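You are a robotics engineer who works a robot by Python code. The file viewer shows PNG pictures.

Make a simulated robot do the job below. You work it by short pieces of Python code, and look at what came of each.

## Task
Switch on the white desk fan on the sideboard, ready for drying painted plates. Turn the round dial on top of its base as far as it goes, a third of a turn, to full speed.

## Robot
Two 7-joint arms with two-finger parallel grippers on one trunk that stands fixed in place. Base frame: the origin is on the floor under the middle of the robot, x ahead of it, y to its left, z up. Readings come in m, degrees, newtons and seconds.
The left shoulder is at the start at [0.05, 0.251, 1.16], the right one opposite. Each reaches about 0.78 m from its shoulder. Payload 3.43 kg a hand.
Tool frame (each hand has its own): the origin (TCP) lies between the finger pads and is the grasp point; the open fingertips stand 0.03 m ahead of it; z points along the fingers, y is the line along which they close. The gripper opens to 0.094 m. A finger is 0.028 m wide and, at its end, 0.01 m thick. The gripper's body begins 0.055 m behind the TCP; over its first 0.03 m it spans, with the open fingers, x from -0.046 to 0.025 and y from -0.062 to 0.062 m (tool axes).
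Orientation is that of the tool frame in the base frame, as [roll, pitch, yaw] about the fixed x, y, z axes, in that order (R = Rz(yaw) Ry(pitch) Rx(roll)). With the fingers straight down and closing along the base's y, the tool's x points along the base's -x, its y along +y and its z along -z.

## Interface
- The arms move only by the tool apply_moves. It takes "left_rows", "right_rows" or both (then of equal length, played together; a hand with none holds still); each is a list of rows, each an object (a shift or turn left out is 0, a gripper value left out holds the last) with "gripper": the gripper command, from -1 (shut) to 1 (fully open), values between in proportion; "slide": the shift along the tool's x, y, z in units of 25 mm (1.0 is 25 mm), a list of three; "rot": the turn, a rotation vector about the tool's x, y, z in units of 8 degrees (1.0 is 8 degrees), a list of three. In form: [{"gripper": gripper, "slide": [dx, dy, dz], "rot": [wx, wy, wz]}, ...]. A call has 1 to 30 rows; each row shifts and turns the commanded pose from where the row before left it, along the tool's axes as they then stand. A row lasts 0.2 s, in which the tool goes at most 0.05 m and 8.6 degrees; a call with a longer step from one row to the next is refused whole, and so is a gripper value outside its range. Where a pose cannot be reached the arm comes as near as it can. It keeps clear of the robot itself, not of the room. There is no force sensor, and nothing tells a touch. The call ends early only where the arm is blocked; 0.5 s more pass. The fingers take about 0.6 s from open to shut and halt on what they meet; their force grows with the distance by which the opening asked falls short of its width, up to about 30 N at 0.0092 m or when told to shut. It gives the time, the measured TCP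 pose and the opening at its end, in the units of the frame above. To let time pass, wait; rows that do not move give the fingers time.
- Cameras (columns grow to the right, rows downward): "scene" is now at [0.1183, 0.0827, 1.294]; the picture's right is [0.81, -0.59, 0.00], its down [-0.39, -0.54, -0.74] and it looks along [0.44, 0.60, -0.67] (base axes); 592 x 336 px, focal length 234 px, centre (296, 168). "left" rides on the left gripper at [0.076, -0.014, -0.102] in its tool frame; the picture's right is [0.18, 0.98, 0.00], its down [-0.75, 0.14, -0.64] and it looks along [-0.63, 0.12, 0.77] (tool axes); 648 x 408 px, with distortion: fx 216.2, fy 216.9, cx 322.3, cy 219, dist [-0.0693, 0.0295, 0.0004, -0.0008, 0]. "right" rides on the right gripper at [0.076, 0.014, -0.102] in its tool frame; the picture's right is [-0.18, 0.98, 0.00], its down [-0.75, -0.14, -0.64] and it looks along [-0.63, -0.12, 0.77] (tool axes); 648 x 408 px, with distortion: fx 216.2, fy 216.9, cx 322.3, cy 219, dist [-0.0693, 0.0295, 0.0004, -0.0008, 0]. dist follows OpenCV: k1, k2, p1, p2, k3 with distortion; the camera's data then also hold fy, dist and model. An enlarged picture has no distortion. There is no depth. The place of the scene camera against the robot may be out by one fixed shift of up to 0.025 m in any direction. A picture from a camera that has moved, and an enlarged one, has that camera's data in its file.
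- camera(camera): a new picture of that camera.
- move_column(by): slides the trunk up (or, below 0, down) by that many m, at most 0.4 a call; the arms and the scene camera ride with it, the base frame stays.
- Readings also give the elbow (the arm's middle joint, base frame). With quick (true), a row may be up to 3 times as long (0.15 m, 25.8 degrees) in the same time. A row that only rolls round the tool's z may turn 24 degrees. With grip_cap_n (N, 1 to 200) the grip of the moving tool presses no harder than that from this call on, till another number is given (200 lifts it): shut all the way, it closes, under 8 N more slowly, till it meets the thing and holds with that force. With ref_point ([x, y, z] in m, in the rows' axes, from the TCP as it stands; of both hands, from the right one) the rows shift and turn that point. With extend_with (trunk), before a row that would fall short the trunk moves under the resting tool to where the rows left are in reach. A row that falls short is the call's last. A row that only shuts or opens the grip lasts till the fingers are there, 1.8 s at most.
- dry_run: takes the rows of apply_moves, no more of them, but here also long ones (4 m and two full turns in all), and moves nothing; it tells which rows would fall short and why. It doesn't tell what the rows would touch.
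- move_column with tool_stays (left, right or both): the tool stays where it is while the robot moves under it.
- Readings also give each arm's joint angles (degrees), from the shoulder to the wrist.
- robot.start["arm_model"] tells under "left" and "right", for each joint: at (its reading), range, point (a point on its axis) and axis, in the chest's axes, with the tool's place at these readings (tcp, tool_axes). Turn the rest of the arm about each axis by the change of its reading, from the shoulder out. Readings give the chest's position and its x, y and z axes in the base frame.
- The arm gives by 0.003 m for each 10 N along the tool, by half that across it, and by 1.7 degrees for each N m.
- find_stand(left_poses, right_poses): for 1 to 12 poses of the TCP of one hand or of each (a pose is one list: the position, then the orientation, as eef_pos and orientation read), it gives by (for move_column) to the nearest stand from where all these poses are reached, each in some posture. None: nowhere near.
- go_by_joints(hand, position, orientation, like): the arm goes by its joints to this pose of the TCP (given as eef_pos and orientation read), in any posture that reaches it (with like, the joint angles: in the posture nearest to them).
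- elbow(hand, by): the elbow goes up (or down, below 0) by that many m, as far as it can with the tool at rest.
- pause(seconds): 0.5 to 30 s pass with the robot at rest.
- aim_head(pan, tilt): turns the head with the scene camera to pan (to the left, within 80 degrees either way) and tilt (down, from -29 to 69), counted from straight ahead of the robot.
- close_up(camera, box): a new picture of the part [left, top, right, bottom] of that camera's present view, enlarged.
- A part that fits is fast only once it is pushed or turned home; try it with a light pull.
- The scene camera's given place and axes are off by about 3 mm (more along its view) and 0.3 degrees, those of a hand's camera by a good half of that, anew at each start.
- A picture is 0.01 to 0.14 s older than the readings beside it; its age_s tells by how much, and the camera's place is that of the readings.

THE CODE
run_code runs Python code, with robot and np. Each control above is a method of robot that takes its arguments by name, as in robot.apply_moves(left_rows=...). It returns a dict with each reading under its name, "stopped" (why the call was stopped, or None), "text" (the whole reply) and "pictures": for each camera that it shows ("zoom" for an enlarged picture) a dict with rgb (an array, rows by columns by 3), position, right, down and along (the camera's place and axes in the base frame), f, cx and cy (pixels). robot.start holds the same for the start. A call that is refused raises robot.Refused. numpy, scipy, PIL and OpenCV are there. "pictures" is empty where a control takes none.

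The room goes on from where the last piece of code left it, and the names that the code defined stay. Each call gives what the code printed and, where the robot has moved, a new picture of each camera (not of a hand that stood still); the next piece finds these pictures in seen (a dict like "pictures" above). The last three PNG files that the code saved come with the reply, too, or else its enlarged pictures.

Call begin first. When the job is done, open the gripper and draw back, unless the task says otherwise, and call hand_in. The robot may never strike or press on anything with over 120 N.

Request:
begin()

```text
The code runs in /workdir/runs/start0.
time_s: 0.0
left_eef_pos: [0.1879, 0.2851, 1.1989]
left_orientation: [-180.0, 0.0, 180.0]
left_finger_gap: 0.094
left_joint angles: [23.7, 124.3, 26.4, 133.1, -30.3, 98.9, -130.9]
left_elbow: [-0.0063, 0.491, 1.3268]
right_eef_pos: [0.3363, 0.059, 1.1406]
right_orientation: [-180.0, 0.0, 179.9]
right_finger_gap: 0.0939
right_joint angles: [107.5, -2.5, -75.3, 86.0, -72.9, 104.4, -87.1]
right_elbow: [0.3308, -0.2206, 1.2528]
trunk travel left (down, up): [-0.375, 0.057]
chest position: [0.0003, 0.0009, 1.1597]
chest axes: [[1.0, 0.0, 0.0], [0.0, 1.0, 0.0], [0.0, 0.0, 1.0]]
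head pan, tilt: [54.0, 42.1]
at 0 s; pictures: scene, right, left
```

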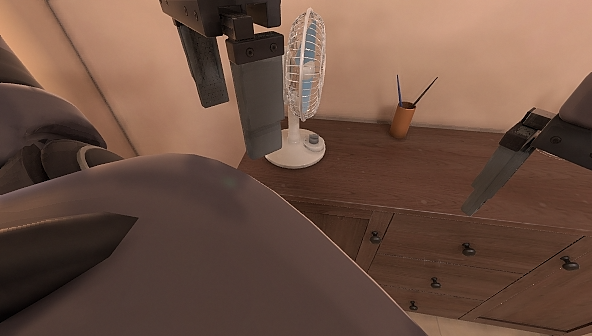

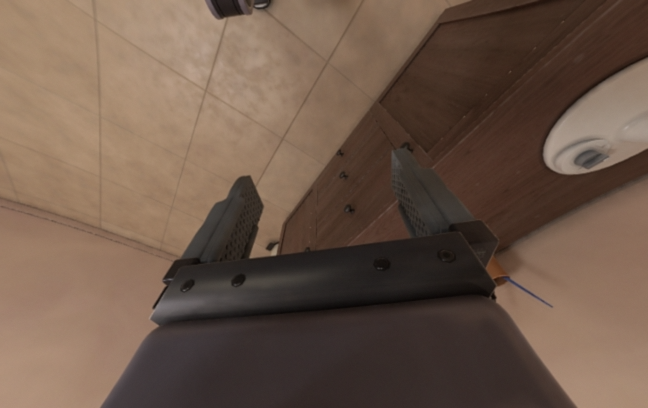

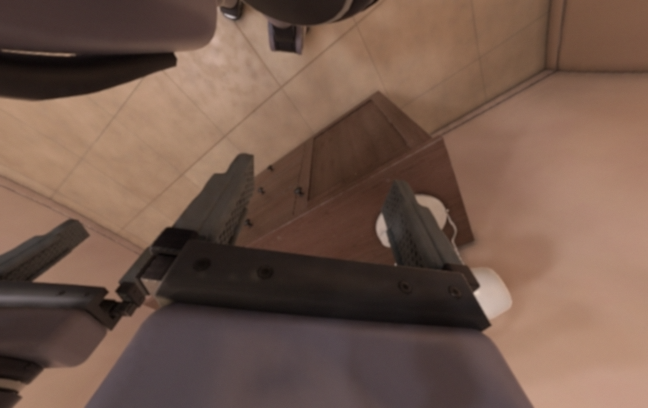

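```python
print(robot.start.keys())
for k,v in robot.start['pictures'].items():
    print(k,{a:(b if a!='rgb' else b.shape) for a,b in v.items()})
print(robot.start['arm_model'])
r=robot.close_up(camera='scene',box=[260,110,350,180])
z1=r['pictures']
print(r['text'])
r=robot.close_up(camera='scene',box=[220,0,400,180])
r=robot.close_up(camera='right',box=[530,80,648,200])
```

```text
dict_keys(['stopped', 'text', 'time_s', 'left_eef_pos', 'left_orientation', 'left_finger_gap', 'left_joint angles', 'left_elbow', 'right_eef_pos', 'right_orientation', 'right_finger_gap', 'right_joint angles', 'right_elbow', 'trunk travel left (down, up)', 'chest position', 'chest axes', 'head pan, tilt', 'pictures', 'arm_model'])
scene {'position': array([0.1183, 0.0827, 1.294 ]), 'right': array([ 0.8093, -0.5874,  0.    ]), 'down': array([-0.3938, -0.5426, -0.7419]), 'along': array([ 0.4358,  0.6004, -0.6705]), 'f': 233.6, 'cx': 296.0, 'cy': 168.0, 'age_s': 0.034, 'rgb': (336, 592, 3)}
right {'position': array([0.2607, 0.0719, 1.2421]), 'right': array([0.1857, 0.9826, 0.0021]), 'down': array([ 0.7548, -0.1439,  0.64  ]), 'along': array([ 0.6291, -0.1173, -0.7684]), 'f': 216.2, 'cx': 322.3, 'cy': 219.0, 'fy': 216.9, 'dist': array([-0.0693,  0.0295,  0.0004, -0.0008,  0.    ]), 'model': 'radial', 'age_s': 0.028, 'rgb': (408, 648, 3)}
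left {'position': array([0.1114, 0.2701, 1.3008]), 'right': array([-1.846e-01,  9.828e-01, -8.000e-04]), 'down': array([0.7534, 0.142 , 0.642 ]), 'along': array([ 0.631 ,  0.118 , -0.7667]), 'f': 216.2, 'cx': 322.3, 'cy': 219.0, 'fy': 216.9, 'dist': array([-0.0693,  0.0295,  0.0004, -0.0008,  0.    ]), 'model': 'radial', 'age_s': 0.031, 'rgb': (408, 648, 3)}
{'left': {'at': [23.68, 124.34, 26.44, 133.07, -30.25, 98.92, -130.86], 'range': [[-66.0, 170.0], [-23.0, 147.0], [-147.0, 147.0], [2.0, 144.0], [-164.0, 164.0], [-115.0, 115.0], [-172.0, 172.0]], 'point': [[0.05, 0.1867, 0.0], [0.05, 0.2511, 0.0], [0.0298, 0.3249, 0.0461], [-0.004, 0.4919, 0.1676], [0.0614, 0.4316, 0.1991], [0.1879, 0.2853, 0.2296], [0.1879, 0.2852, 0.1746]], 'axis': [[0.0, -1.0, 0.0], [0.9158, 0.0, 0.4017], [0.2266, -0.8258, -0.5165], [0.7047, 0.505, -0.4983], [-0.6459, 0.7473, -0.156], [0.7567, 0.6538, -0.0007], [-0.0001, 0.0012, 1.0]], 'slides': [False, False, False, False, False, False, False], 'tcp': [0.1879, 0.285, 0.0396], 'tool_axes': [[-1.0, 0.0005, -0.0001], [0.0005, 1.0, -0.0012], [0.0001, -0.0012, -1.0]]}, 'right': {'at': [107.53, -2.49, -75.32, 86.03, -72.92, 104.4, -87.06], 'range': [[-66.0, 170.0], [-23.0, 147.0], [-147.0, 147.0], [2.0, 144.0], [-164.0, 164.0], [-115.0, 115.0], [-172.0, 172.0]], 'point': [[0.05, -0.1867, 0.0], [0.05, -0.2511, 0.0], [0.1351, -0.2473, 0.0269], [0.3312, -0.2189, 0.0941], [0.3457, -0.1302, 0.1228], [0.3359, 0.0592, 0.1716], [0.3359, 0.0592, 0.1166]], 'axis': [[0.0, -1.0, 0.0], [0.3012, 0.0, -0.9536], [0.9527, 0.0435, 0.3009], [-0.2809, -0.2533, 0.9257], [-0.0502, 0.9671, 0.2494], [-0.9987, -0.0518, 0.0001], [-0.0002, 0.0007, -1.0]], 'slides': [False, False, False, False, False, False, False], 'tcp': [0.3359, 0.0593, -0.0184], 'tool_axes': [[-1.0, -0.0005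, 0.0002], [-0.0005, 1.0, 0.0007], [-0.0002, 0.0007, -1.0]]}}
4.80 times; it has an f, cx and cy of its own
at 0 s; pictures: 002_zoom.png, 003_zoom.png, 004_zoom.png
```

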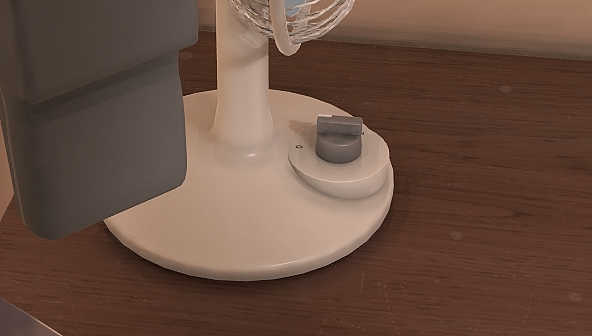

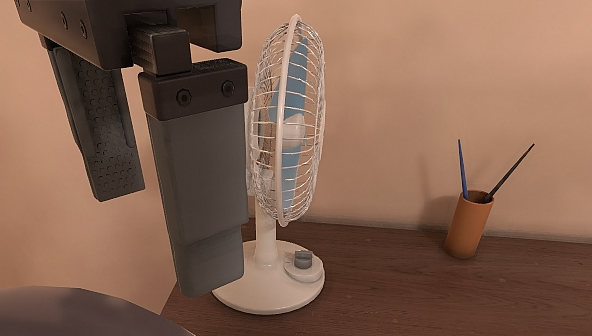

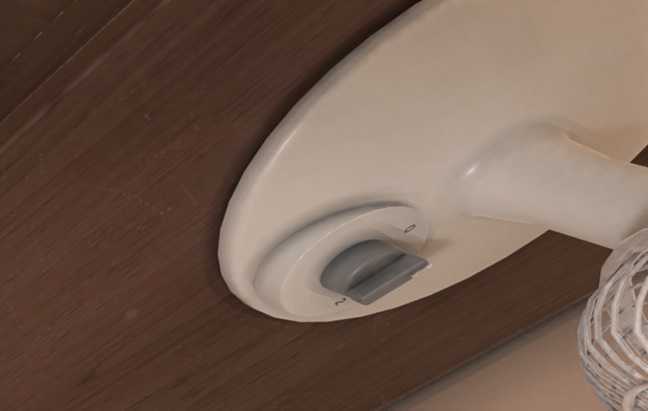

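```python
import cv2
from PIL import Image
from scipy.spatial.transform import Rotation as Rot
def ray(p,u,v):
    if 'dist' in p and p['dist'] is not None:
        K=np.array([[p['f'],0,p['cx']],[0,p.get('fy',p['f']),p['cy']],[0,0,1.]])
        x,y=cv2.undistortPoints(np.array([[[u,v]]],float),K,np.array(p['dist'],float))[0,0]
    else:
        x=(u-p['cx'])/p['f'];y=(v-p['cy'])/p.get('fy',p['f'])
    d=p['along']+x*p['right']+y*p['down']
    return np.array(p['position']),d/np.linalg.norm(d)
def tri(*rs):
    A=np.zeros((3,3));b=np.zeros(3)
    for o,d in rs:
        M=np.eye(3)-np.outer(d,d);A+=M;b+=M@o
    X=np.linalg.solve(A,b)
    return X,[np.linalg.norm(np.cross(X-o,d)) for o,d in rs]
def onz(p,u,v,z):
    o,d=ray(p,u,v);return o+d*(z-o[2])/d[2]
def proj(p,X):
    q=np.array(X)-p['position'];x=q@p['right']/(q@p['along']);y=q@p['down']/(q@p['along'])
    if 'dist' in p and p['dist'] is not None:
        k1,k2,p1,p2,k3=p['dist'];r2=x*x+y*y;f=1+k1*r2+k2*r2*r2+k3*r2**3
        x,y=x*f+2*p1*x*y+p2*(r2+2*x*x),y*f+p1*(r2+2*y*y)+2*p2*x*y
    return np.array([p['cx']+p['f']*x,p['cy']+p.get('fy',p['f'])*y])
def save(p,name,s=2):
    im=Image.fromarray(p['rgb']);im.resize((int(im.width*s),int(im.height*s)),Image.BICUBIC).save(name)
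zs=robot.close_up(camera='scene',box=[285,122,345,156])['pictures']['zoom']
zr=robot.close_up(camera='right',box=[550,125,630,180])['pictures']['zoom']
save(zs,'zs.png');save(zr,'zr.png')
print({a:(b if a!='rgb' else b.shape) for a,b in zs.items()})
print({a:(b if a!='rgb' else b.shape) for a,b in zr.items()})
```

```text
{'position': array([0.1183, 0.0827, 1.294 ]), 'right': array([ 0.8093, -0.5874,  0.    ]), 'down': array([-0.3938, -0.5426, -0.7419]), 'along': array([ 0.4358,  0.6004, -0.6705]), 'f': 2304.9, 'cx': 108.5, 'cy': 454.1, 'age_s': 0.034, 'rgb': (336, 592, 3)}
{'position': array([0.2607, 0.0719, 1.2421]), 'right': array([0.1857, 0.9826, 0.0021]), 'down': array([ 0.7548, -0.1439,  0.64  ]), 'along': array([ 0.6291, -0.1173, -0.7684]), 'f': 1526.4, 'cx': -1621.0, 'cy': 690.8, 'age_s': 0.028, 'rgb': (411, 648, 3)}
at 0 s; pictures: zs.png, zr.png
```

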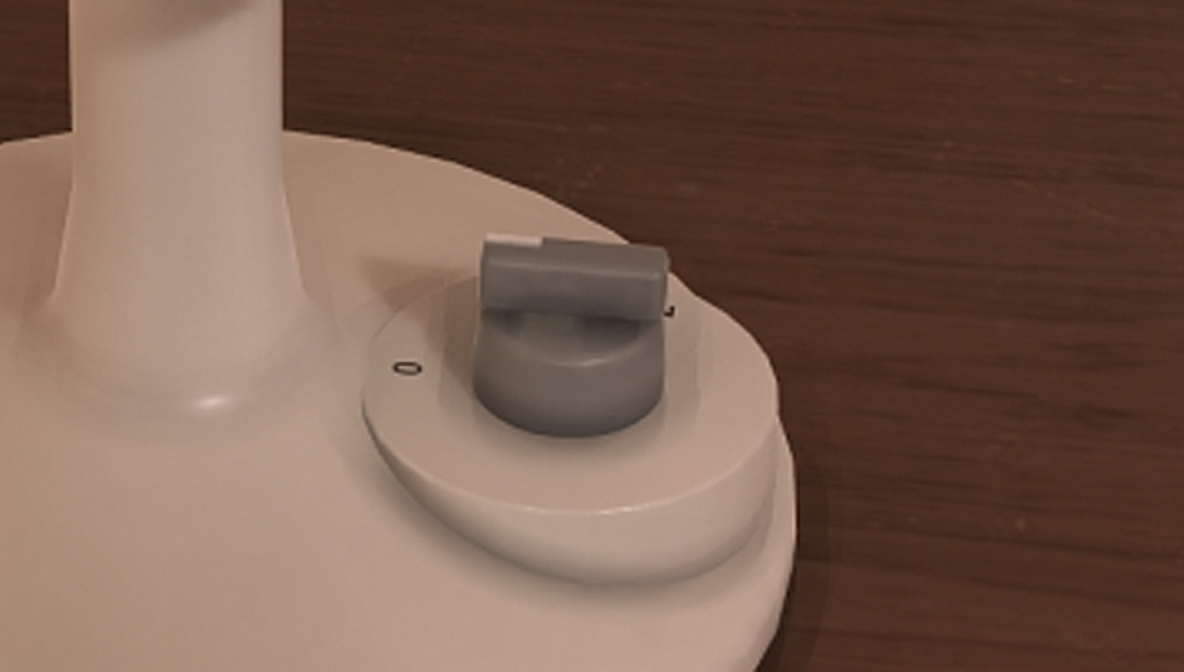

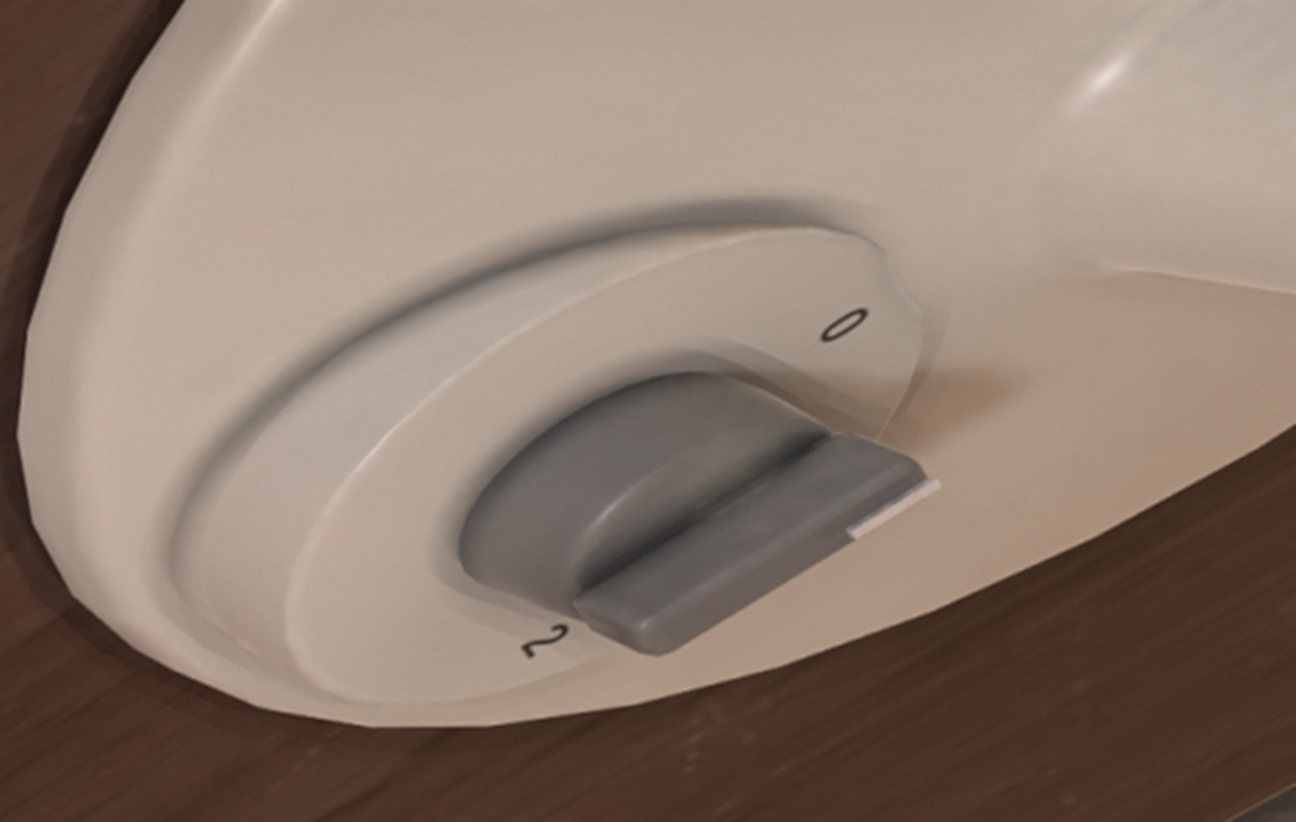

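```python
pts={'zero':((407,369),(844,325)),'white_out':((487,239),(938,485)),'white_in':((543,241),(851,535)),'tail':((666,254),(655,650))}
P={}
for k,(a,b) in pts.items():
    X,e=tri(ray(zs,a[0]/2,a[1]/2),ray(zr,b[0]/2,b[1]/2));P[k]=X;print(k,X.round(4),np.round(e,4))
z0=P['zero'][2]
print('2',onz(zr,545/2,641/2,z0))
for uv in [(475,385),(570,436),(664,385),(365,400),(778,400),(600,513)]:
    print(uv,onz(zs,uv[0]/2,uv[1]/2,z0).round(4))
```

```text
zero [0.5005 0.5571 0.8596] [0.0012 0.0012]
white_out [0.5095 0.5494 0.8851] [0.0012 0.0012]
white_in [0.5136 0.5406 0.8875] [0.0016 0.0016]
tail [0.5266 0.5263 0.8876] [0.0017 0.0017]
2 [0.54156795 0.54386597 0.85961184]
(475, 385) [0.5079 0.5488 0.8596]
(570, 436) [0.5115 0.5291 0.8596]
(664, 385) [0.5324 0.531  0.8596]
(365, 400) [0.4911 0.5559 0.8596]
(778, 400) [0.5446 0.5171 0.8596]
(600, 513) [0.5025 0.5108 0.8596]
at 0 s; pictures: none, as the robot has not moved
```

```python
S=robot.start['pictures']['scene'];Rr=robot.start['pictures']['right'];L=robot.start['pictures']['left']
state=dict(robot.start)
def pose(h,r=None):
    r=r or state
    return np.array(r[h+'_eef_pos']),Rot.from_euler('xyz',r[h+'_orientation'],degrees=True)
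def upd(r):
    for k,v in r.items():
        if k not in('pictures','text'): state[k]=v
    return r
def rows_between(p0,R0,p1,R1,step=0.03,ang=7,grip=None,n=None):
    rv=(R0.inv()*R1).as_rotvec()
    if n is None: n=max(1,int(np.ceil(np.linalg.norm(p1-p0)/step)),int(np.ceil(np.degrees(np.linalg.norm(rv))/ang)))
    rows=[];R=R0
    for i in range(n):
        row={'slide':(R.inv().apply((p1-p0)/n)/0.025).tolist(),'rot':(np.degrees(rv/n)/8).tolist()}
        if grip is not None: row['gripper']=grip
        rows.append(row);R=R*Rot.from_rotvec(rv/n)
    return rows
def show(h):
    p,R=pose(h);print(h,'pos',p.round(4),'ori',state[h+'_orientation'],'gap',state[h+'_finger_gap'],'q',state[h+'_joint angles'],'elbow',state[h+'_elbow'],'stopped',state.get('stopped'))
def move(h,p1,R1,dry=False,**kw):
    p0,R0=pose(h);ex={k:kw.pop(k) for k in list(kw) if k in('grip_cap_n','extend_with')}
    rows=rows_between(p0,R0,np.array(p1,float),R1,**kw)
    if dry:
        r=robot.dry_run(**{h+'_rows':rows});print(r['text']);return r
    for i in range(0,len(rows),30):
        r=upd(robot.apply_moves(**{h+'_rows':rows[i:i+30]},**ex))
        if r['stopped']: print(r['text']);break
    show(h);return r
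def toolR(az,tilt,flip=False):
    # hand leans toward azimuth az by tilt from vertical; y horizontal. flip False: camera (+x) on the low/outer side
    a=np.radians(az);t=np.radians(tilt);u=np.array([np.cos(a),np.sin(a),0])
    z=-(np.sin(t)*u+np.cos(t)*np.array([0,0,1.]));x=np.cos(t)*u-np.sin(t)*np.array([0,0,1.])
    if flip:x=-x
    return Rot.from_matrix(np.c_[x,np.cross(z,x),z])
print(toolR(180,0).as_euler('xyz',degrees=True))
save(S,'s.png',2.5)
for zt in [0.82,0.83,0.84]:
    print(zt,[onz(S,*uv,zt).round(3)[:2].tolist() for uv in [(325,120),(500,133),(300,200),(580,231),(240,165),(400,135),(296,168),(326,150)]])
```

```text
[180.   0. 180.]
0.82 [[0.683, 0.667], [1.137, 0.226], [0.361, 0.399], [0.833, -0.059], [0.295, 0.619], [0.832, 0.431], [0.426, 0.507], [0.559, 0.521]]
0.83 [[0.671, 0.655], [1.115, 0.223], [0.356, 0.393], [0.818, -0.056], [0.292, 0.608], [0.817, 0.424], [0.42, 0.498], [0.55, 0.511]]
0.84 [[0.659, 0.643], [1.094, 0.22], [0.351, 0.386], [0.803, -0.053], [0.288, 0.597], [0.802, 0.416], [0.413, 0.489], [0.54, 0.502]]
at 0 s; pictures: s.png
```

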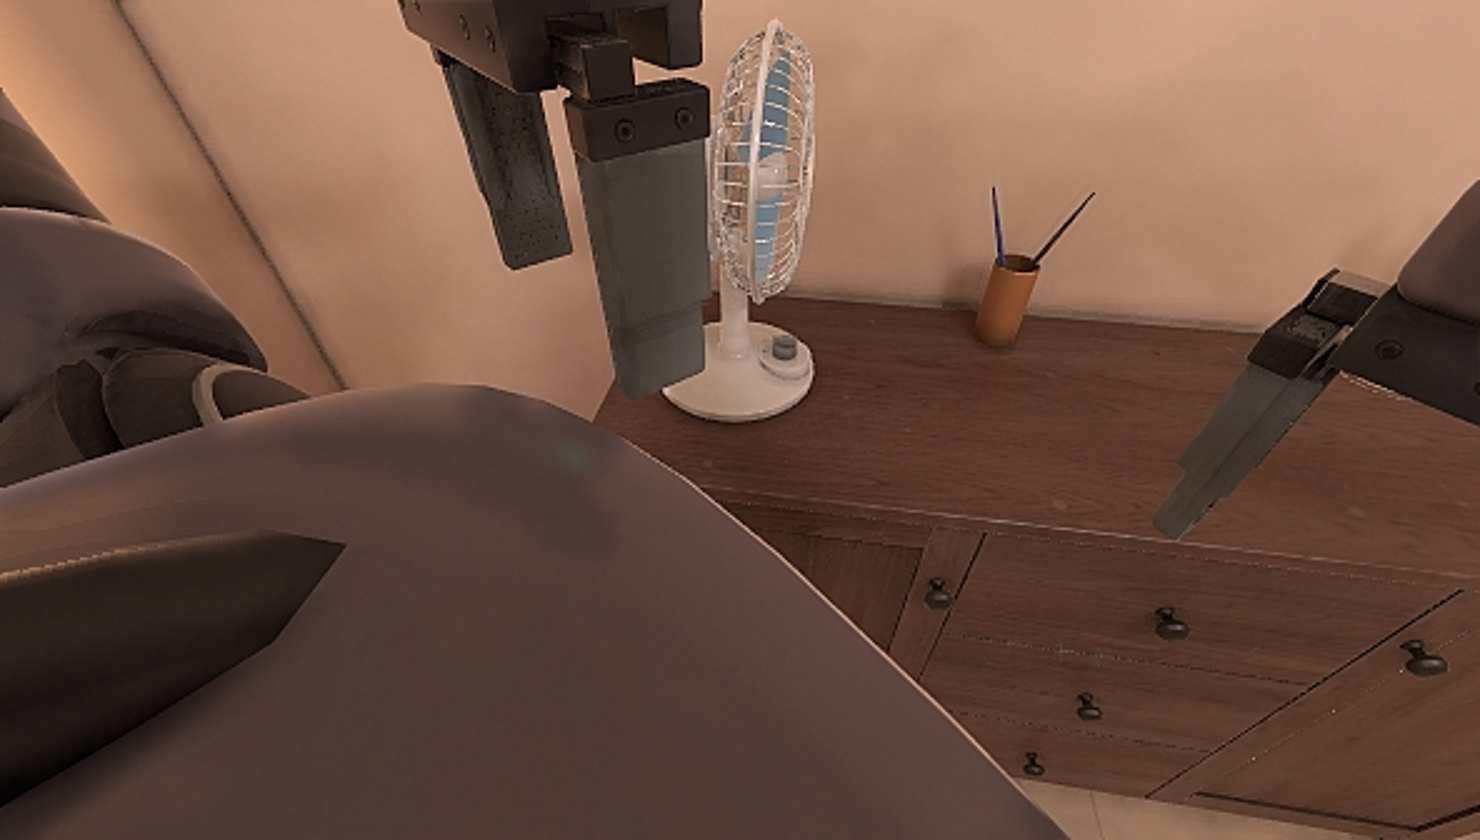

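```python
r=move('right',[0.52,0.17,1.10],toolR(-95,70),dry=True)
print(r.keys())
```

```text
right hand would fall short: row 14, 15, 16 (row 14: joint 7 at its end (1 is at the shoulder); short by 0.014 m and 7.0 degrees; another posture of the arm reaches the last pose; with extend_with the robot looks for a place from which the rows are in reach)
dict_keys(['stopped', 'text', 'right hand would fall short', 'pictures'])
at 0 s; pictures: scene
```

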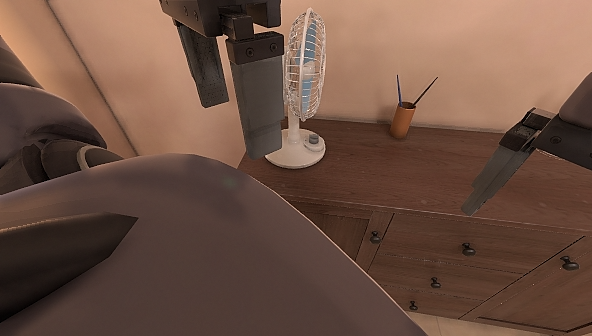

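```python
AM=robot.start['arm_model']
def fk(h,q,chest=None):
    m=AM[h];chest=np.array(state['chest position']) if chest is None else np.array(chest)
    R=np.eye(3);t=np.zeros(3);pts=[];axs=[]
    for i in range(7):
        a=np.array(m['axis'][i]);a=a/np.linalg.norm(a);p=np.array(m['point'][i])
        pts.append(R@p+t+chest);axs.append(R@a)
        Ri=Rot.from_rotvec(a*np.radians(q[i]-m['at'][i])).as_matrix()
        t=R@(p-Ri@p)+t;R=R@Ri
    return R@np.array(m['tcp'])+t+chest,Rot.from_matrix(R@np.array(m['tool_axes']).T),np.array(pts),np.array(axs)
from scipy.optimize import least_squares
def ik(h,p,R,q0,chest=None,w=1e-4):
    lo,hi=np.array(AM[h]['range']).T
    def f(q):
        a,b,_,_=fk(h,q,chest)
        return np.r_[a-p,0.2*(b*R.inv()).as_rotvec(),w*np.radians(q-q0)]
    s=least_squares(f,np.clip(q0,lo+1,hi-1),bounds=(lo,hi),max_nfev=60)
    return s.x,np.linalg.norm(s.fun[:6])
for az,t in [(-110,60),(-115,65),(-105,55)]:
    print(az,t);move('right',[0.50,0.20,1.08],toolR(az,t),dry=True)
```

```text
-110 60
every row is in reach
-115 65
every row is in reach
-105 55
right hand would fall short: row 13 (row 13: joint 7 at its end (1 is at the shoulder); short by 0.017 m and 7.0 degrees; another posture of the arm reaches the last pose; with extend_with the robot looks for a place from which the rows are in reach)
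at 0 s; pictures: scene
```

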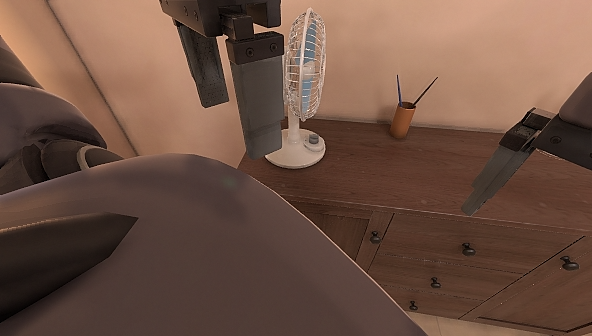

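```python
r=move('right',[0.50,0.20,1.08],toolR(-115,72),dry=True)
if 'every row' in r['text']:
    r=move('right',[0.50,0.20,1.08],toolR(-115,72))
    print(fk('right',state['right_joint angles'])[0])
```

```text
every row is in reach
right pos [0.4973 0.1999 1.0801] ori [-179.6, 72.2, -114.3] gap 0.0939 q [87.7, 2.2, -91.3, 81.2, -131.6, 21.1, -138.2] elbow [0.3482, -0.2403, 1.1463] stopped None
[0.4985968  0.20117517 1.08009168]
at 3 s; pictures: scene, right
```

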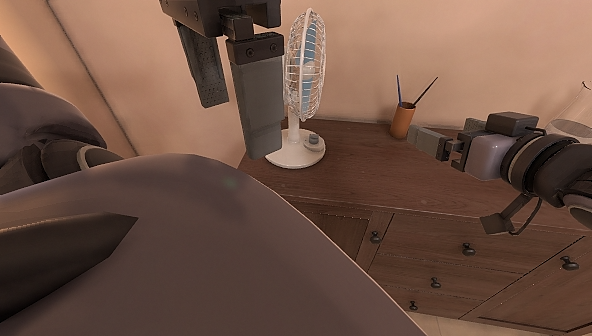

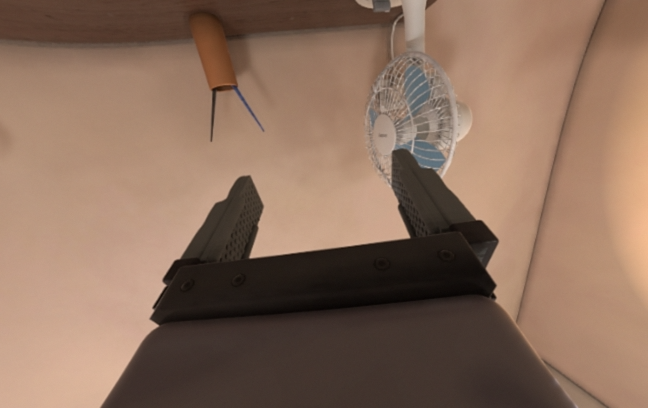

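```python
R2=seen['right'];S2=seen['scene']
g1=robot.close_up(camera='right',box=[330,0,500,200])['pictures']['zoom']
g2=robot.close_up(camera='scene',box=[250,0,370,175])['pictures']['zoom']
save(g1,'g1.png',2.5);save(g2,'g2.png',3)
print(g1['rgb'].shape,g2['rgb'].shape)
```

```text
(411, 648, 3) (336, 592, 3)
at 3 s; pictures: g1.png, g2.png
```

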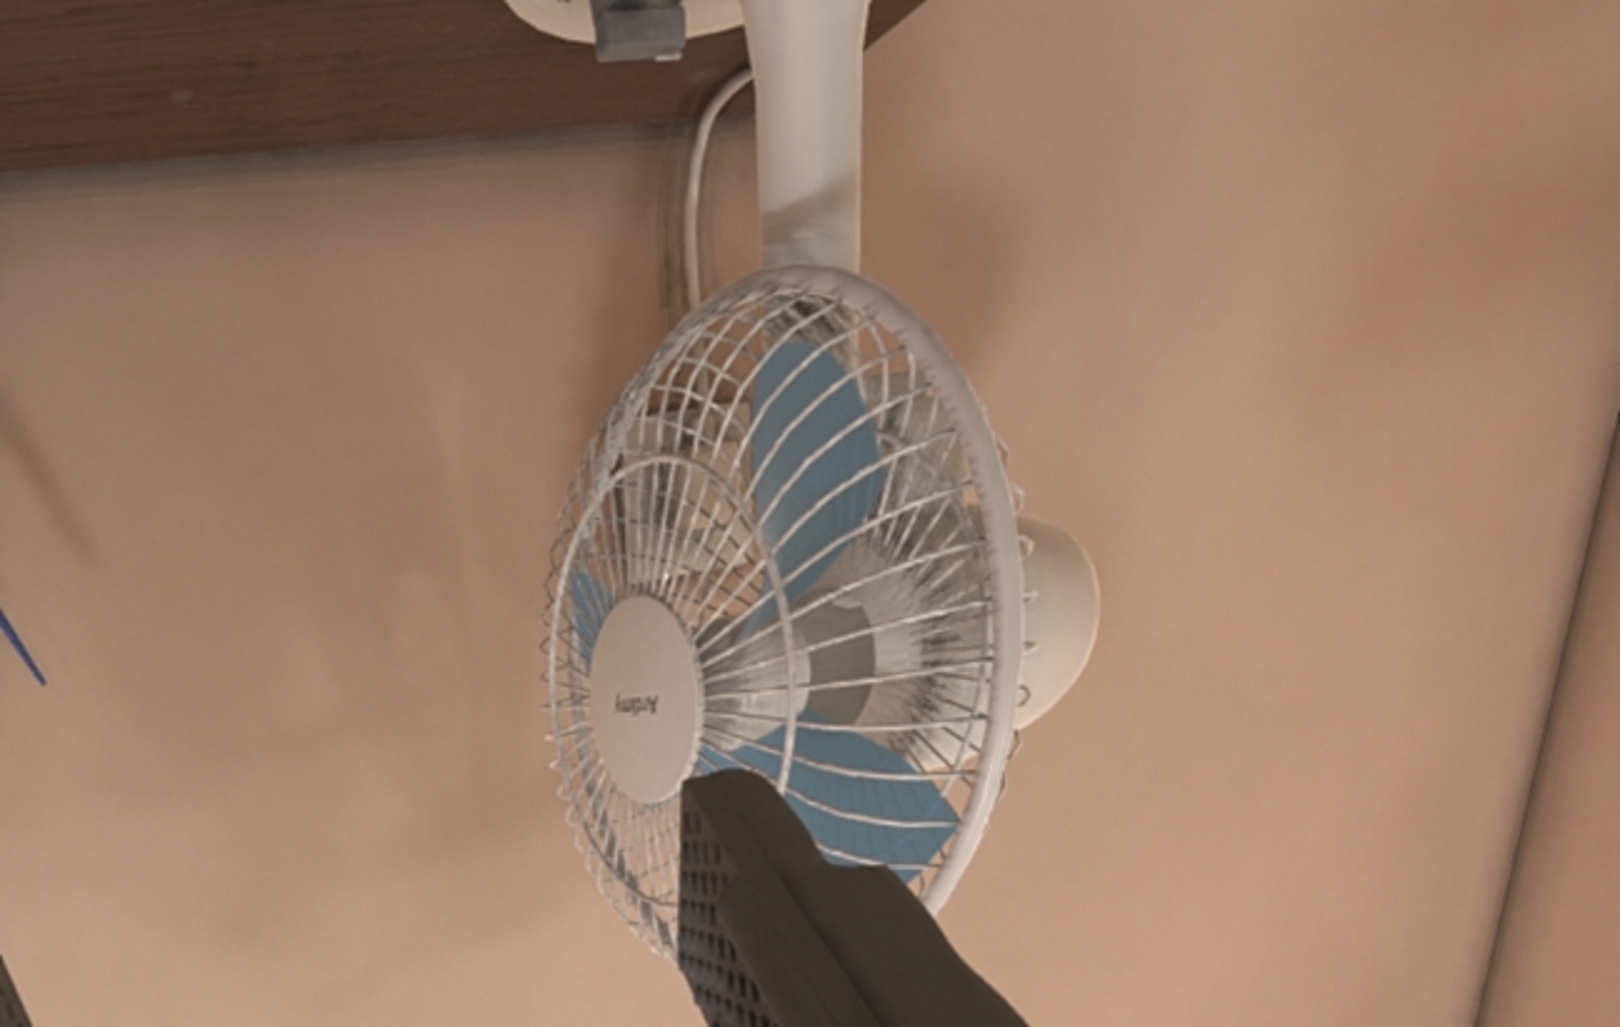

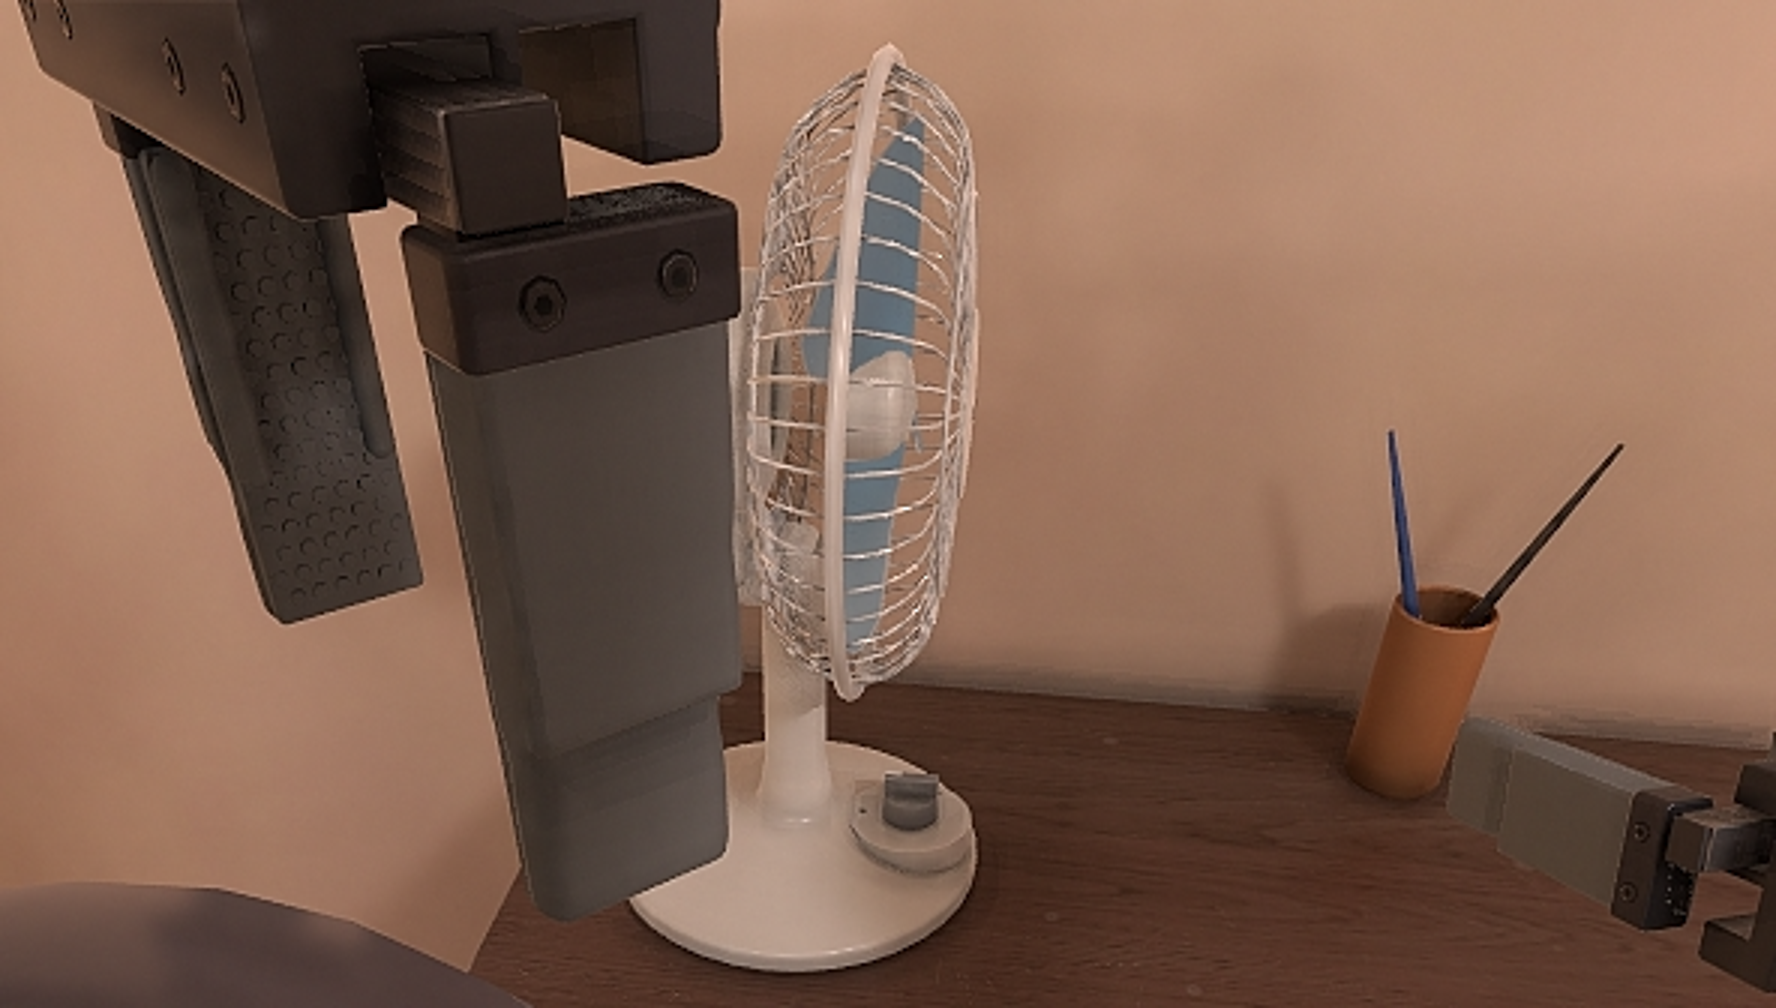

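```python
print('white_out',tri(ray(zr,938/2,485/2),ray(g1,681/2.5,58/2.5)))
print('white_in',tri(ray(zr,851/2,535/2),ray(g1,657/2.5,59/2.5)))
print('tail',tri(ray(zr,655/2,650/2),ray(g1,601/2.5,59/2.5)))
cap,e=tri(ray(g1,643/2.5,700/2.5),ray(g2,974/3,368/3));print('cap',cap,e)
r1=[ray(g1,u/2.5,v/2.5) for u,v in [(810,275),(880,303),(940,370),(985,470),(1003,580),(1003,700),(985,800),(940,890),(740,290),(690,335),(625,420)]]
r2=[ray(g2,u/3,v/3) for u,v in [(888,52),(868,120),(850,220),(840,330),(835,450),(835,560),(840,650),(850,692)]]
def circ(x,n=360):
    C=x[:3];nn=np.array([np.cos(x[3])*np.cos(x[4]),np.sin(x[3])*np.cos(x[4]),np.sin(x[4])])
    e1=np.cross([0,0,1],nn);e1/=np.linalg.norm(e1);e2=np.cross(nn,e1);t=np.linspace(0,2*np.pi,n)
    return C+x[5]*(np.outer(np.cos(t),e1)+np.outer(np.sin(t),e2)),nn
def res(x):
    pts,_=circ(x,1500)
    return [np.min(np.linalg.norm(np.cross(pts-o,d),axis=1)) for o,d in r1+r2]
s=least_squares(res,[0.5,0.56,1.08,np.radians(-50),0,0.12],diff_step=1e-3,x_scale=[.01,.01,.01,.1,.1,.01])
print(s.x[:3],np.degrees(s.x[3:5]),s.x[5],np.round(s.fun,4))
```

```text
white_out (array([0.52476628, 0.57877701, 0.8617165 ]), [np.float64(7.94548045001723e-05), np.float64(7.945480450011712e-05)])
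white_in (array([0.53128557, 0.57320564, 0.8610734 ]), [np.float64(0.0003208763649654797), np.float64(0.0003208763649656452)])
tail (array([0.54652955, 0.56003059, 0.85943968]), [np.float64(0.0004213040469065091), np.float64(0.0004213040469067265)])
cap [0.55519207 0.56505494 1.07213711] [np.float64(0.012675358070485889), np.float64(0.012675358070485795)]
[0.51742155 0.58555398 1.06767438] [-43.13606213  -0.75388143] 0.13581837056050966 [0.0008 0.0006 0.0005 0.0006 0.0001 0.0002 0.0003 0.0027 0.0004 0.0022
 0.0002 0.0015 0.0005 0.0016 0.0017 0.0009 0.0006 0.0025 0.0004]
at 3 s; pictures: none, as the robot has not moved
```

```python
r=move('right',[0.56,0.32,1.03],toolR(-108,58),dry=True)
if 'every row' in r['text']:
    r=move('right',[0.56,0.32,1.03],toolR(-108,58))
    R3=robot.camera(camera='right')['pictures']['right']
    uv=proj(R3,[0.535,0.569,0.85]);print(uv)
    d3=robot.close_up(camera='right',box=[int(uv[0]-54),max(0,int(uv[1]-34)),int(uv[0]+54),int(uv[1]+34)])['pictures']['zoom'];save(d3,'d3.png')
    g3=robot.close_up(camera='right',box=[330,0,600,270])['pictures']['zoom'];save(g3,'g3.png',2.5)
```

```text
right hand would fall short: row 3, 4, 5 (row 3: joint 7 at its end (1 is at the shoulder); short by 0.029 m and 3.0 degrees; no clear posture reaches the last pose from here; with extend_with the robot looks for a place from which the rows are in reach)
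at 3 s; pictures: scene
```

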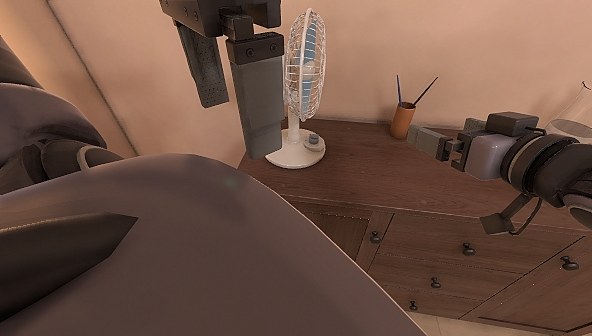

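```python
for p,az,t in [([0.46,0.29,1.03],-122,58),([0.50,0.27,1.03],-122,58),([0.45,0.27,1.02],-125,58)]:
    r=move('right',p,toolR(az,t),dry=True)
    if 'every row' in r['text']:
        r=move('right',p,toolR(az,t))
        R3=robot.camera(camera='right')['pictures']['right']
        uv=proj(R3,[0.535,0.569,0.85]);print(uv)
        d3=robot.close_up(camera='right',box=[int(uv[0]-54),max(0,int(uv[1]-34)),int(uv[0]+54),int(uv[1]+34)])['pictures']['zoom'];save(d3,'d3.png')
        g3=robot.close_up(camera='right',box=[280,0,550,270])['pictures']['zoom'];save(g3,'g3.png',2.5)
        break
```

```text
right hand would fall short: row 4 (row 4: the arm would meet the robot's body; short by 0.009 m and 1.0 degrees; no clear posture reaches the last pose from here; it does with the tool turned by [4.0, 7.0, 13.0] degrees about the base axes; with extend_with the robot looks for a place from which the rows are in reach)
every row is in reach
right pos [0.5013 0.271  1.0288] ori [179.9, 57.6, -122.2] gap 0.0939 q [90.4, -18.5, -97.1, 57.2, -115.4, 31.2, -144.3] elbow [0.3248, -0.1382, 1.1626] stopped None
[396.71277199  78.81127193]
at 4 s; pictures: scene, right, d3.png, g3.png
```

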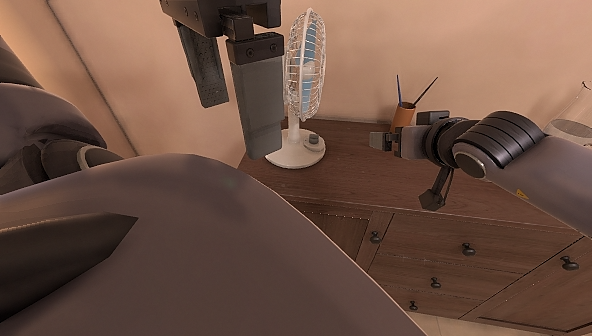

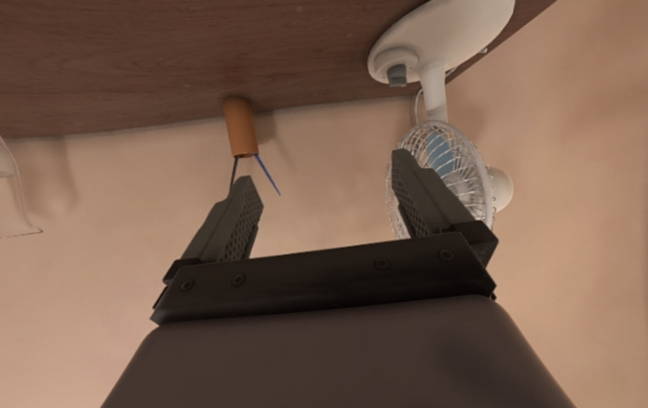

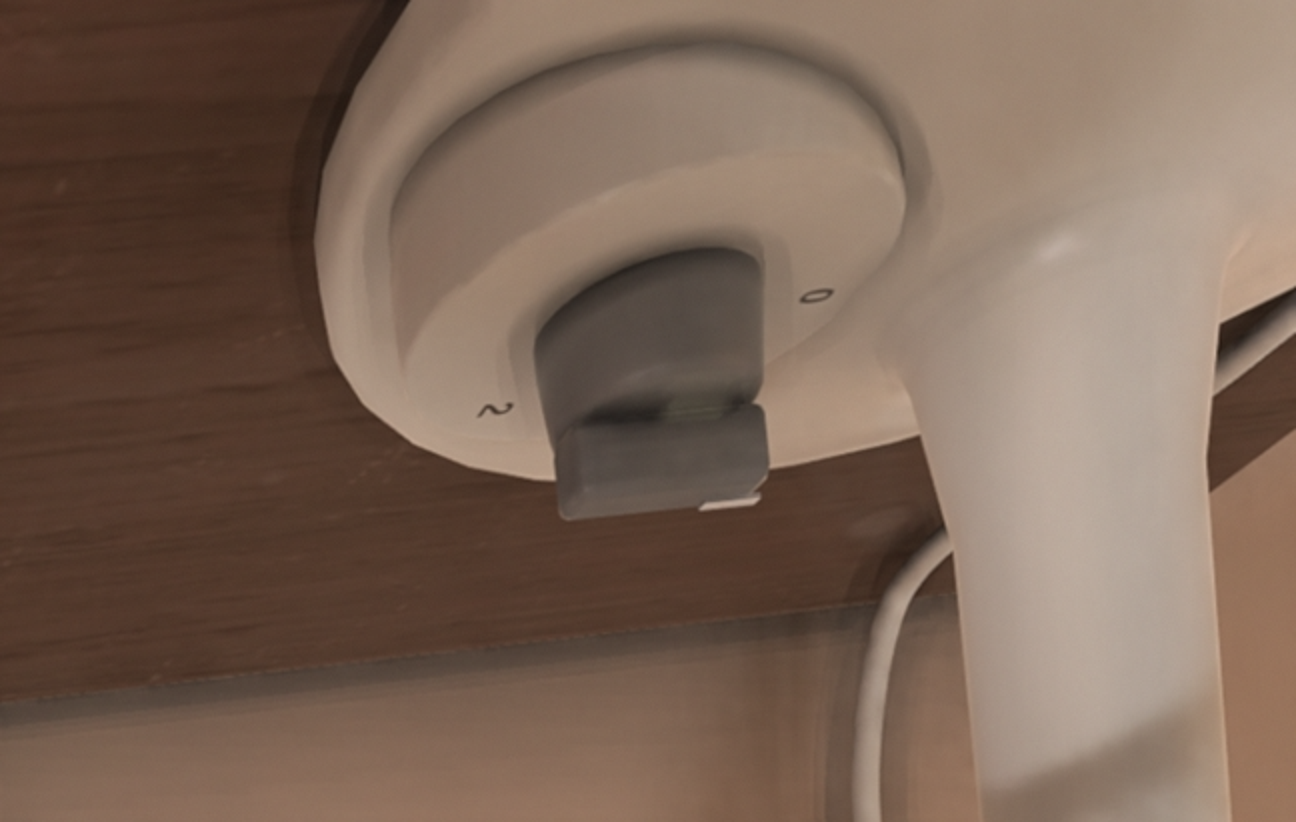

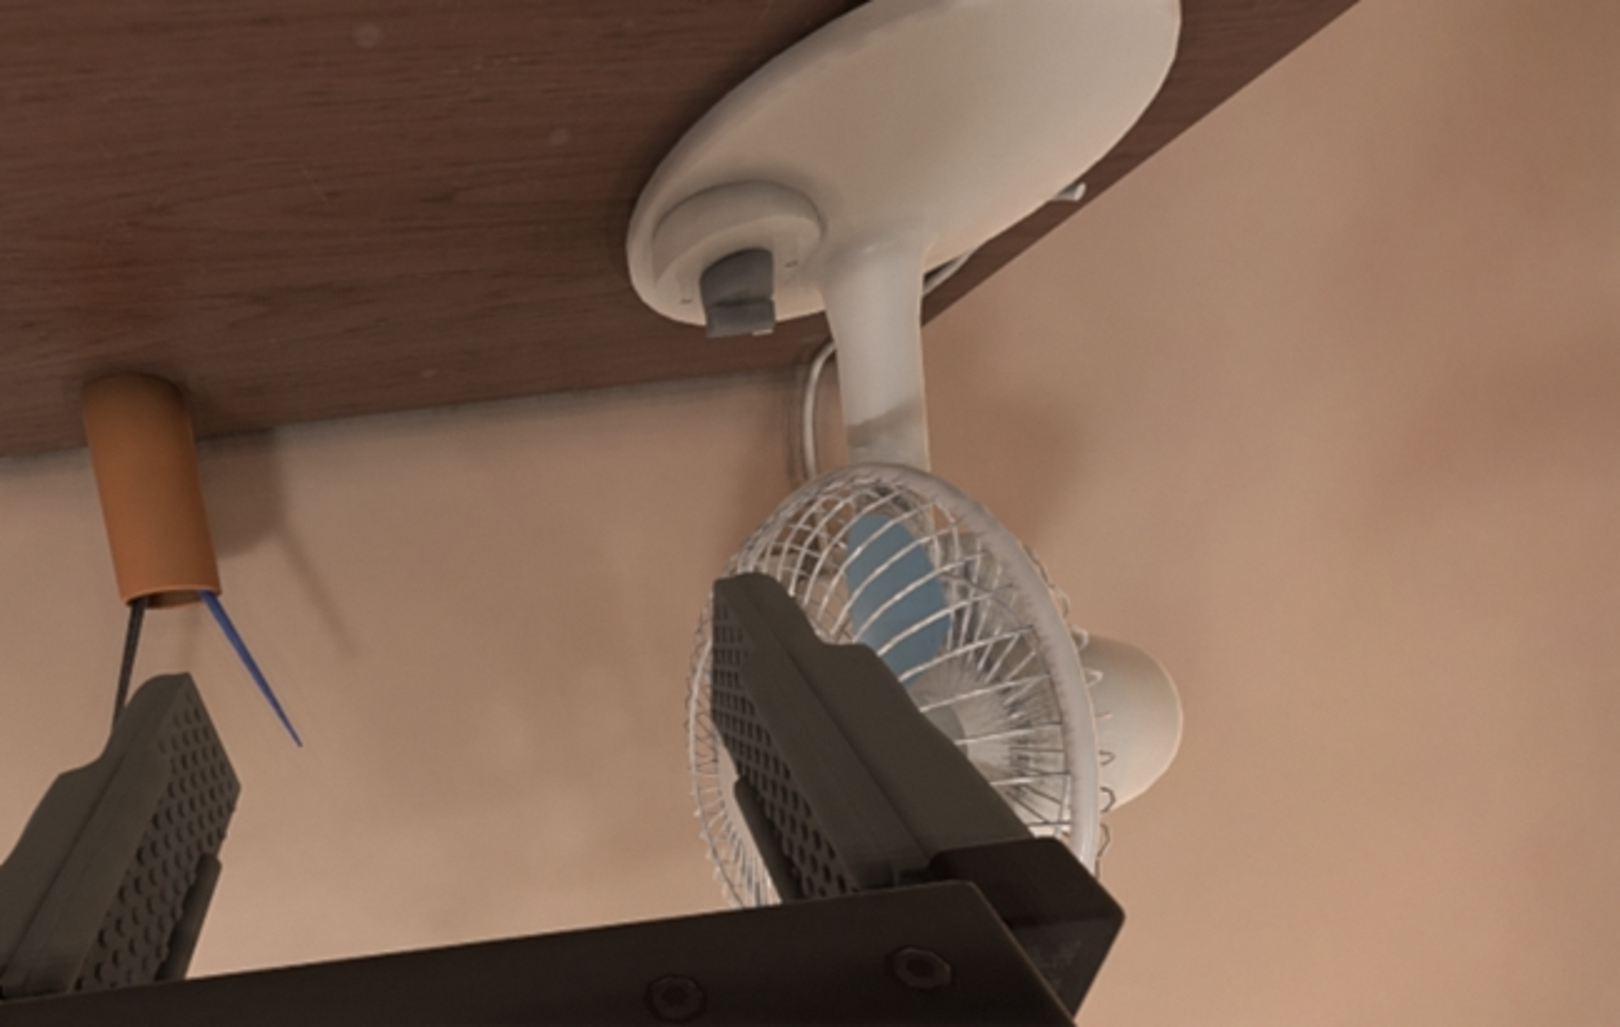

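```python
obs={'white_out':[(zr,938/2,485/2),(g1,681/2.5,58/2.5),(d3,758/2,499/2)],
'white_in':[(zr,851/2,535/2),(g1,657/2.5,59/2.5),(d3,701/2,508/2)],
'tail':[(zr,655/2,650/2),(g1,601/2.5,59/2.5),(d3,566/2,517/2)],
'zero':[(zr,844/2,325/2),(d3,817/2,296/2)],
'two':[(zr,545/2,641/2),(d3,495/2,410/2)]}
for k,o in obs.items():
    X,e=tri(*[ray(*a) for a in o]);P[k]=X;print(k,X.round(4),np.round(e,4))
# blue brush tip
X,e=tri(ray(g1,44/2.5,684/2.5),ray(g3,300/2.5,745/2.5),ray(Rr,552,307));print('brush',X,e);P['brush']=X
sc=[('zero',zs,407/2,369/2),('white_out',zs,487/2,239/2),('white_in',zs,543/2,241/2),('tail',zs,666/2,254/2),('brush',g2,1391/3,430/3)]
def f(dl):
    out=[]
    for k,p,u,v in sc:
        o,d=ray(p,u,v);out+=list(np.cross(P[k]-o-dl,d))
    return out
s2=least_squares(f,[0,0,0]);print(s2.x,np.round(s2.fun,4))
dl=s2.x
r1b=r1+[ray(g3,u/2.5,v/2.5) for u,v in [(880,470),(950,495),(1010,555),(1055,640),(1080,740),(1085,830),(800,495)]]
r2b=[(o+dl,d) for o,d in r2]
def res(x):
    pts,_=circ(x,1500)
    return [np.min(np.linalg.norm(np.cross(pts-o,d),axis=1)) for o,d in r1b+r2b]
s=least_squares(res,[0.52,0.58,1.07,np.radians(-45),0,0.13],diff_step=1e-3,x_scale=[.01,.01,.01,.1,.1,.01])
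print(s.x[:3],np.degrees(s.x[3:5]),s.x[5],np.round(s.fun,4))
o,d=ray(g2,974/3,368/3)
print('cap',tri(ray(g1,643/2.5,700/2.5),(o+dl,d)))
```

```text
white_out [0.5239 0.5776 0.8627] [0.0002 0.0008 0.0009]
white_in [0.5303 0.5716 0.8624] [0.0004 0.001  0.0011]
tail [0.5457 0.5586 0.8608] [0.0006 0.0009 0.001 ]
zero [0.5137 0.5839 0.8371] [0.0001 0.0001]
two [0.558  0.5714 0.8373] [0. 0.]
brush [0.79725826 0.49657615 1.01128546] [np.float64(0.00044877322539301184), np.float64(0.0010789200536183805), np.float64(0.0007174277553677934)]
[ 0.00388643  0.01474063 -0.0137742 ] [-0.0005  0.0002 -0.0002 -0.001   0.0005 -0.0004 -0.0007  0.0001 -0.0007
 -0.0005  0.0001 -0.0004  0.0018 -0.0016  0.0023]
[0.51445047 0.58682072 1.06212017] [-44.61112169   0.22202345] 0.1299864399765639 [0.0008 0.0001 0.0009 0.001  0.0015 0.0008 0.0004 0.0006 0.0008 0.0016
 0.0008 0.0002 0.0004 0.0005 0.0006 0.0007 0.0015 0.0008 0.0007 0.0009
 0.0007 0.0008 0.0003 0.0003 0.0007 0.0004]
cap (array([0.55237246, 0.56798905, 1.06768224]), [np.float64(0.00697373771843828), np.float64(0.006973737718438575)])
at 4 s; pictures: none, as the robot has not moved
```

```python
# table height: specks on the top seen in two views
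print(tri(ray(g1,180/2.5,96/2.5),ray(g3,428/2.5,373/2.5)))
o,d=ray(g2,1110/3,741/3);print(tri(ray(g3,428/2.5,373/2.5),(o+dl,d)))
o,d=ray(g2,1051/3,917/3);print(tri(ray(g3,369/2.5,36/2.5),(o+dl,d)))
D=np.array([0.533,0.566]);zplate=0.837
def grasp(az,t,zc=0.841,past=0.003,D=None):
    D=globals()['D'] if D is None else D
    R=toolR(az,t);u=np.array([np.cos(np.radians(az)),np.sin(np.radians(az)),0])
    corner=np.r_[D,zc]-past*u
    return corner-R.apply([0.014,0,0.03]),R
rng=np.random.default_rng(0)
for dz in [-0.05,-0.12,-0.18]:
  ch=np.array([0,0.001,1.16+dz])
  for az in [-60,-65,-70,-90,-110]:
    p,R=grasp(az,55);sol=[]
    for i in range(8):
        lo,hi=np.array(AM['left']['range']).T
        q,e=ik('left',p,R,rng.uniform(lo,hi),ch,w=1e-5)
        sol.append((e,q))
    good=[(e,q) for e,q in sol if e<1e-3]
    print(dz,az,len(good),round(min(e for e,q in sol),4))
    for e,q in good[:3]: print('    ',q.round(0),fk('left',q,ch)[2][3].round(2))
```

```text
(array([0.73685701, 0.60611039, 0.79094506]), [np.float64(0.00046756593436824616), np.float64(0.0004675659343680513)])
(array([0.72629502, 0.59145672, 0.79908302]), [np.float64(3.347978961501344e-05), np.float64(3.34797896151493e-05)])
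(array([0.80100061, 0.68247474, 0.53367438]), [np.float64(0.012824786555598893), np.float64(0.012824786555598744)])
-0.05 -60 0 0.0138
-0.05 -65 0 0.0036
-0.05 -70 6 0.0
     [ 88.   7. 142.  28. 164. -72. 107.] [0.34 0.3  1.08]
     [  83.   28. -117.   28.   63.  -92.  116.] [0.32 0.38 1.07]
     [ 63.  10.  25.  28. 107.  90. -91.] [0.32 0.31 1.  ]
-0.05 -90 3 0.0
     [ 46.  33. -26.  63. -14. -99.  85.] [0.25 0.41 0.95]
     [  77.   47.  -94.   63. -144.   94.  -67.] [0.26 0.46 1.06]
     [  83.   46. -105.   63. -137.   91.  -64.] [0.27 0.45 1.08]
-0.05 -110 5 0.0
     [ 64.  58. -76.  81.  23. -86. 100.] [0.21 0.5  1.04]
     [ 49.  54. -53.  81.  12. -88.  91.] [0.2  0.48 1.  ]
     [ 41.  50. -39.  81.   5. -89.  85.] [0.19 0.47 0.97]
-0.12 -60 0 0.0057
-0.12 -65 8 0.0
     [  87.    4.  106.   25. -159.  -82.   95.] [0.34 0.29 1.02]
     [  88.   28. -110.   25.   57. -101.  111.] [0.32 0.37 1.02]
     [ 74.   8.  42.  25. -93. -93.  87.] [0.34 0.31 0.97]
-0.12 -70 5 0.0
     [  69.   29.  -41.   39.   -7. -109.   95.] [0.3  0.39 0.96]
     [  86.   -3.   98.   39. -150.  -72.   88.] [0.35 0.26 1.02]
     [ 94.  -0. 122.  39.   4.  70. -84.] [0.35 0.27 1.05]
-0.12 -90 7 0.0
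     [ 51.   4.  24.  68. -65. -86.  53.] [0.29 0.28 0.87]
     [  48.   26.  -10.   68.  150.  103. -111.] [0.26 0.38 0.88]
     [  48.   26.   -9.   68.  -31. -102.   68.] [0.26 0.38 0.88]
-0.12 -110 7 0.0
     [  37.   23.    4.   86.  152.   91. -132.] [0.23 0.37 0.83]
     [ 36.  27.   1.  86. -24. -92.  51.] [0.22 0.39 0.84]
     [  99.   60. -115.   86. -139.   84.  -74.] [0.21 0.5  1.06]
-0.18 -60 0 0.0034
-0.18 -65 5 0.0
     [ 100.   27. -132.   29. -104.  101.  -70.] [0.32 0.37 1.01]
     [ 93.   2. 104.  29.  21.  84. -90.] [0.35 0.28 0.99]
     [  94.    3.  109.   29. -164.  -83.   91.] [0.35 0.29 1.  ]
-0.18 -70 4 0.0
     [105.   3. 137.  41. -15.  73. -82.] [0.34 0.28 1.04]
     [  99.   34. -117.   41. -119.  104.  -69.] [0.3  0.41 1.01]
     [ 96.  -3. 107.  41.  18.  73. -94.] [0.35 0.25 1.  ]
-0.18 -90 6 0.0
     [-57. 146.  22.  69.  82. -79. 116.] [0.27 0.41 1.1 ]
     [ 113.   45. -131.   69.   62.  -92.  112.] [0.26 0.45 1.05]
     [  74.   48.  -62.   69.   18. -110.   91.] [0.26 0.46 0.93]
-0.18 -110 6 0.0
     [ 52.  -2.  32.  87. -56. -78.  21.] [0.3  0.25 0.81]
     [-53. 129.  33.  87.  58. -76. 109.] [0.22 0.48 1.08]
     [ 123.   55. -139.   87. -126.   80.  -74.] [0.21 0.49 1.07]
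at 4 s; pictures: none, as the robot has not moved
```

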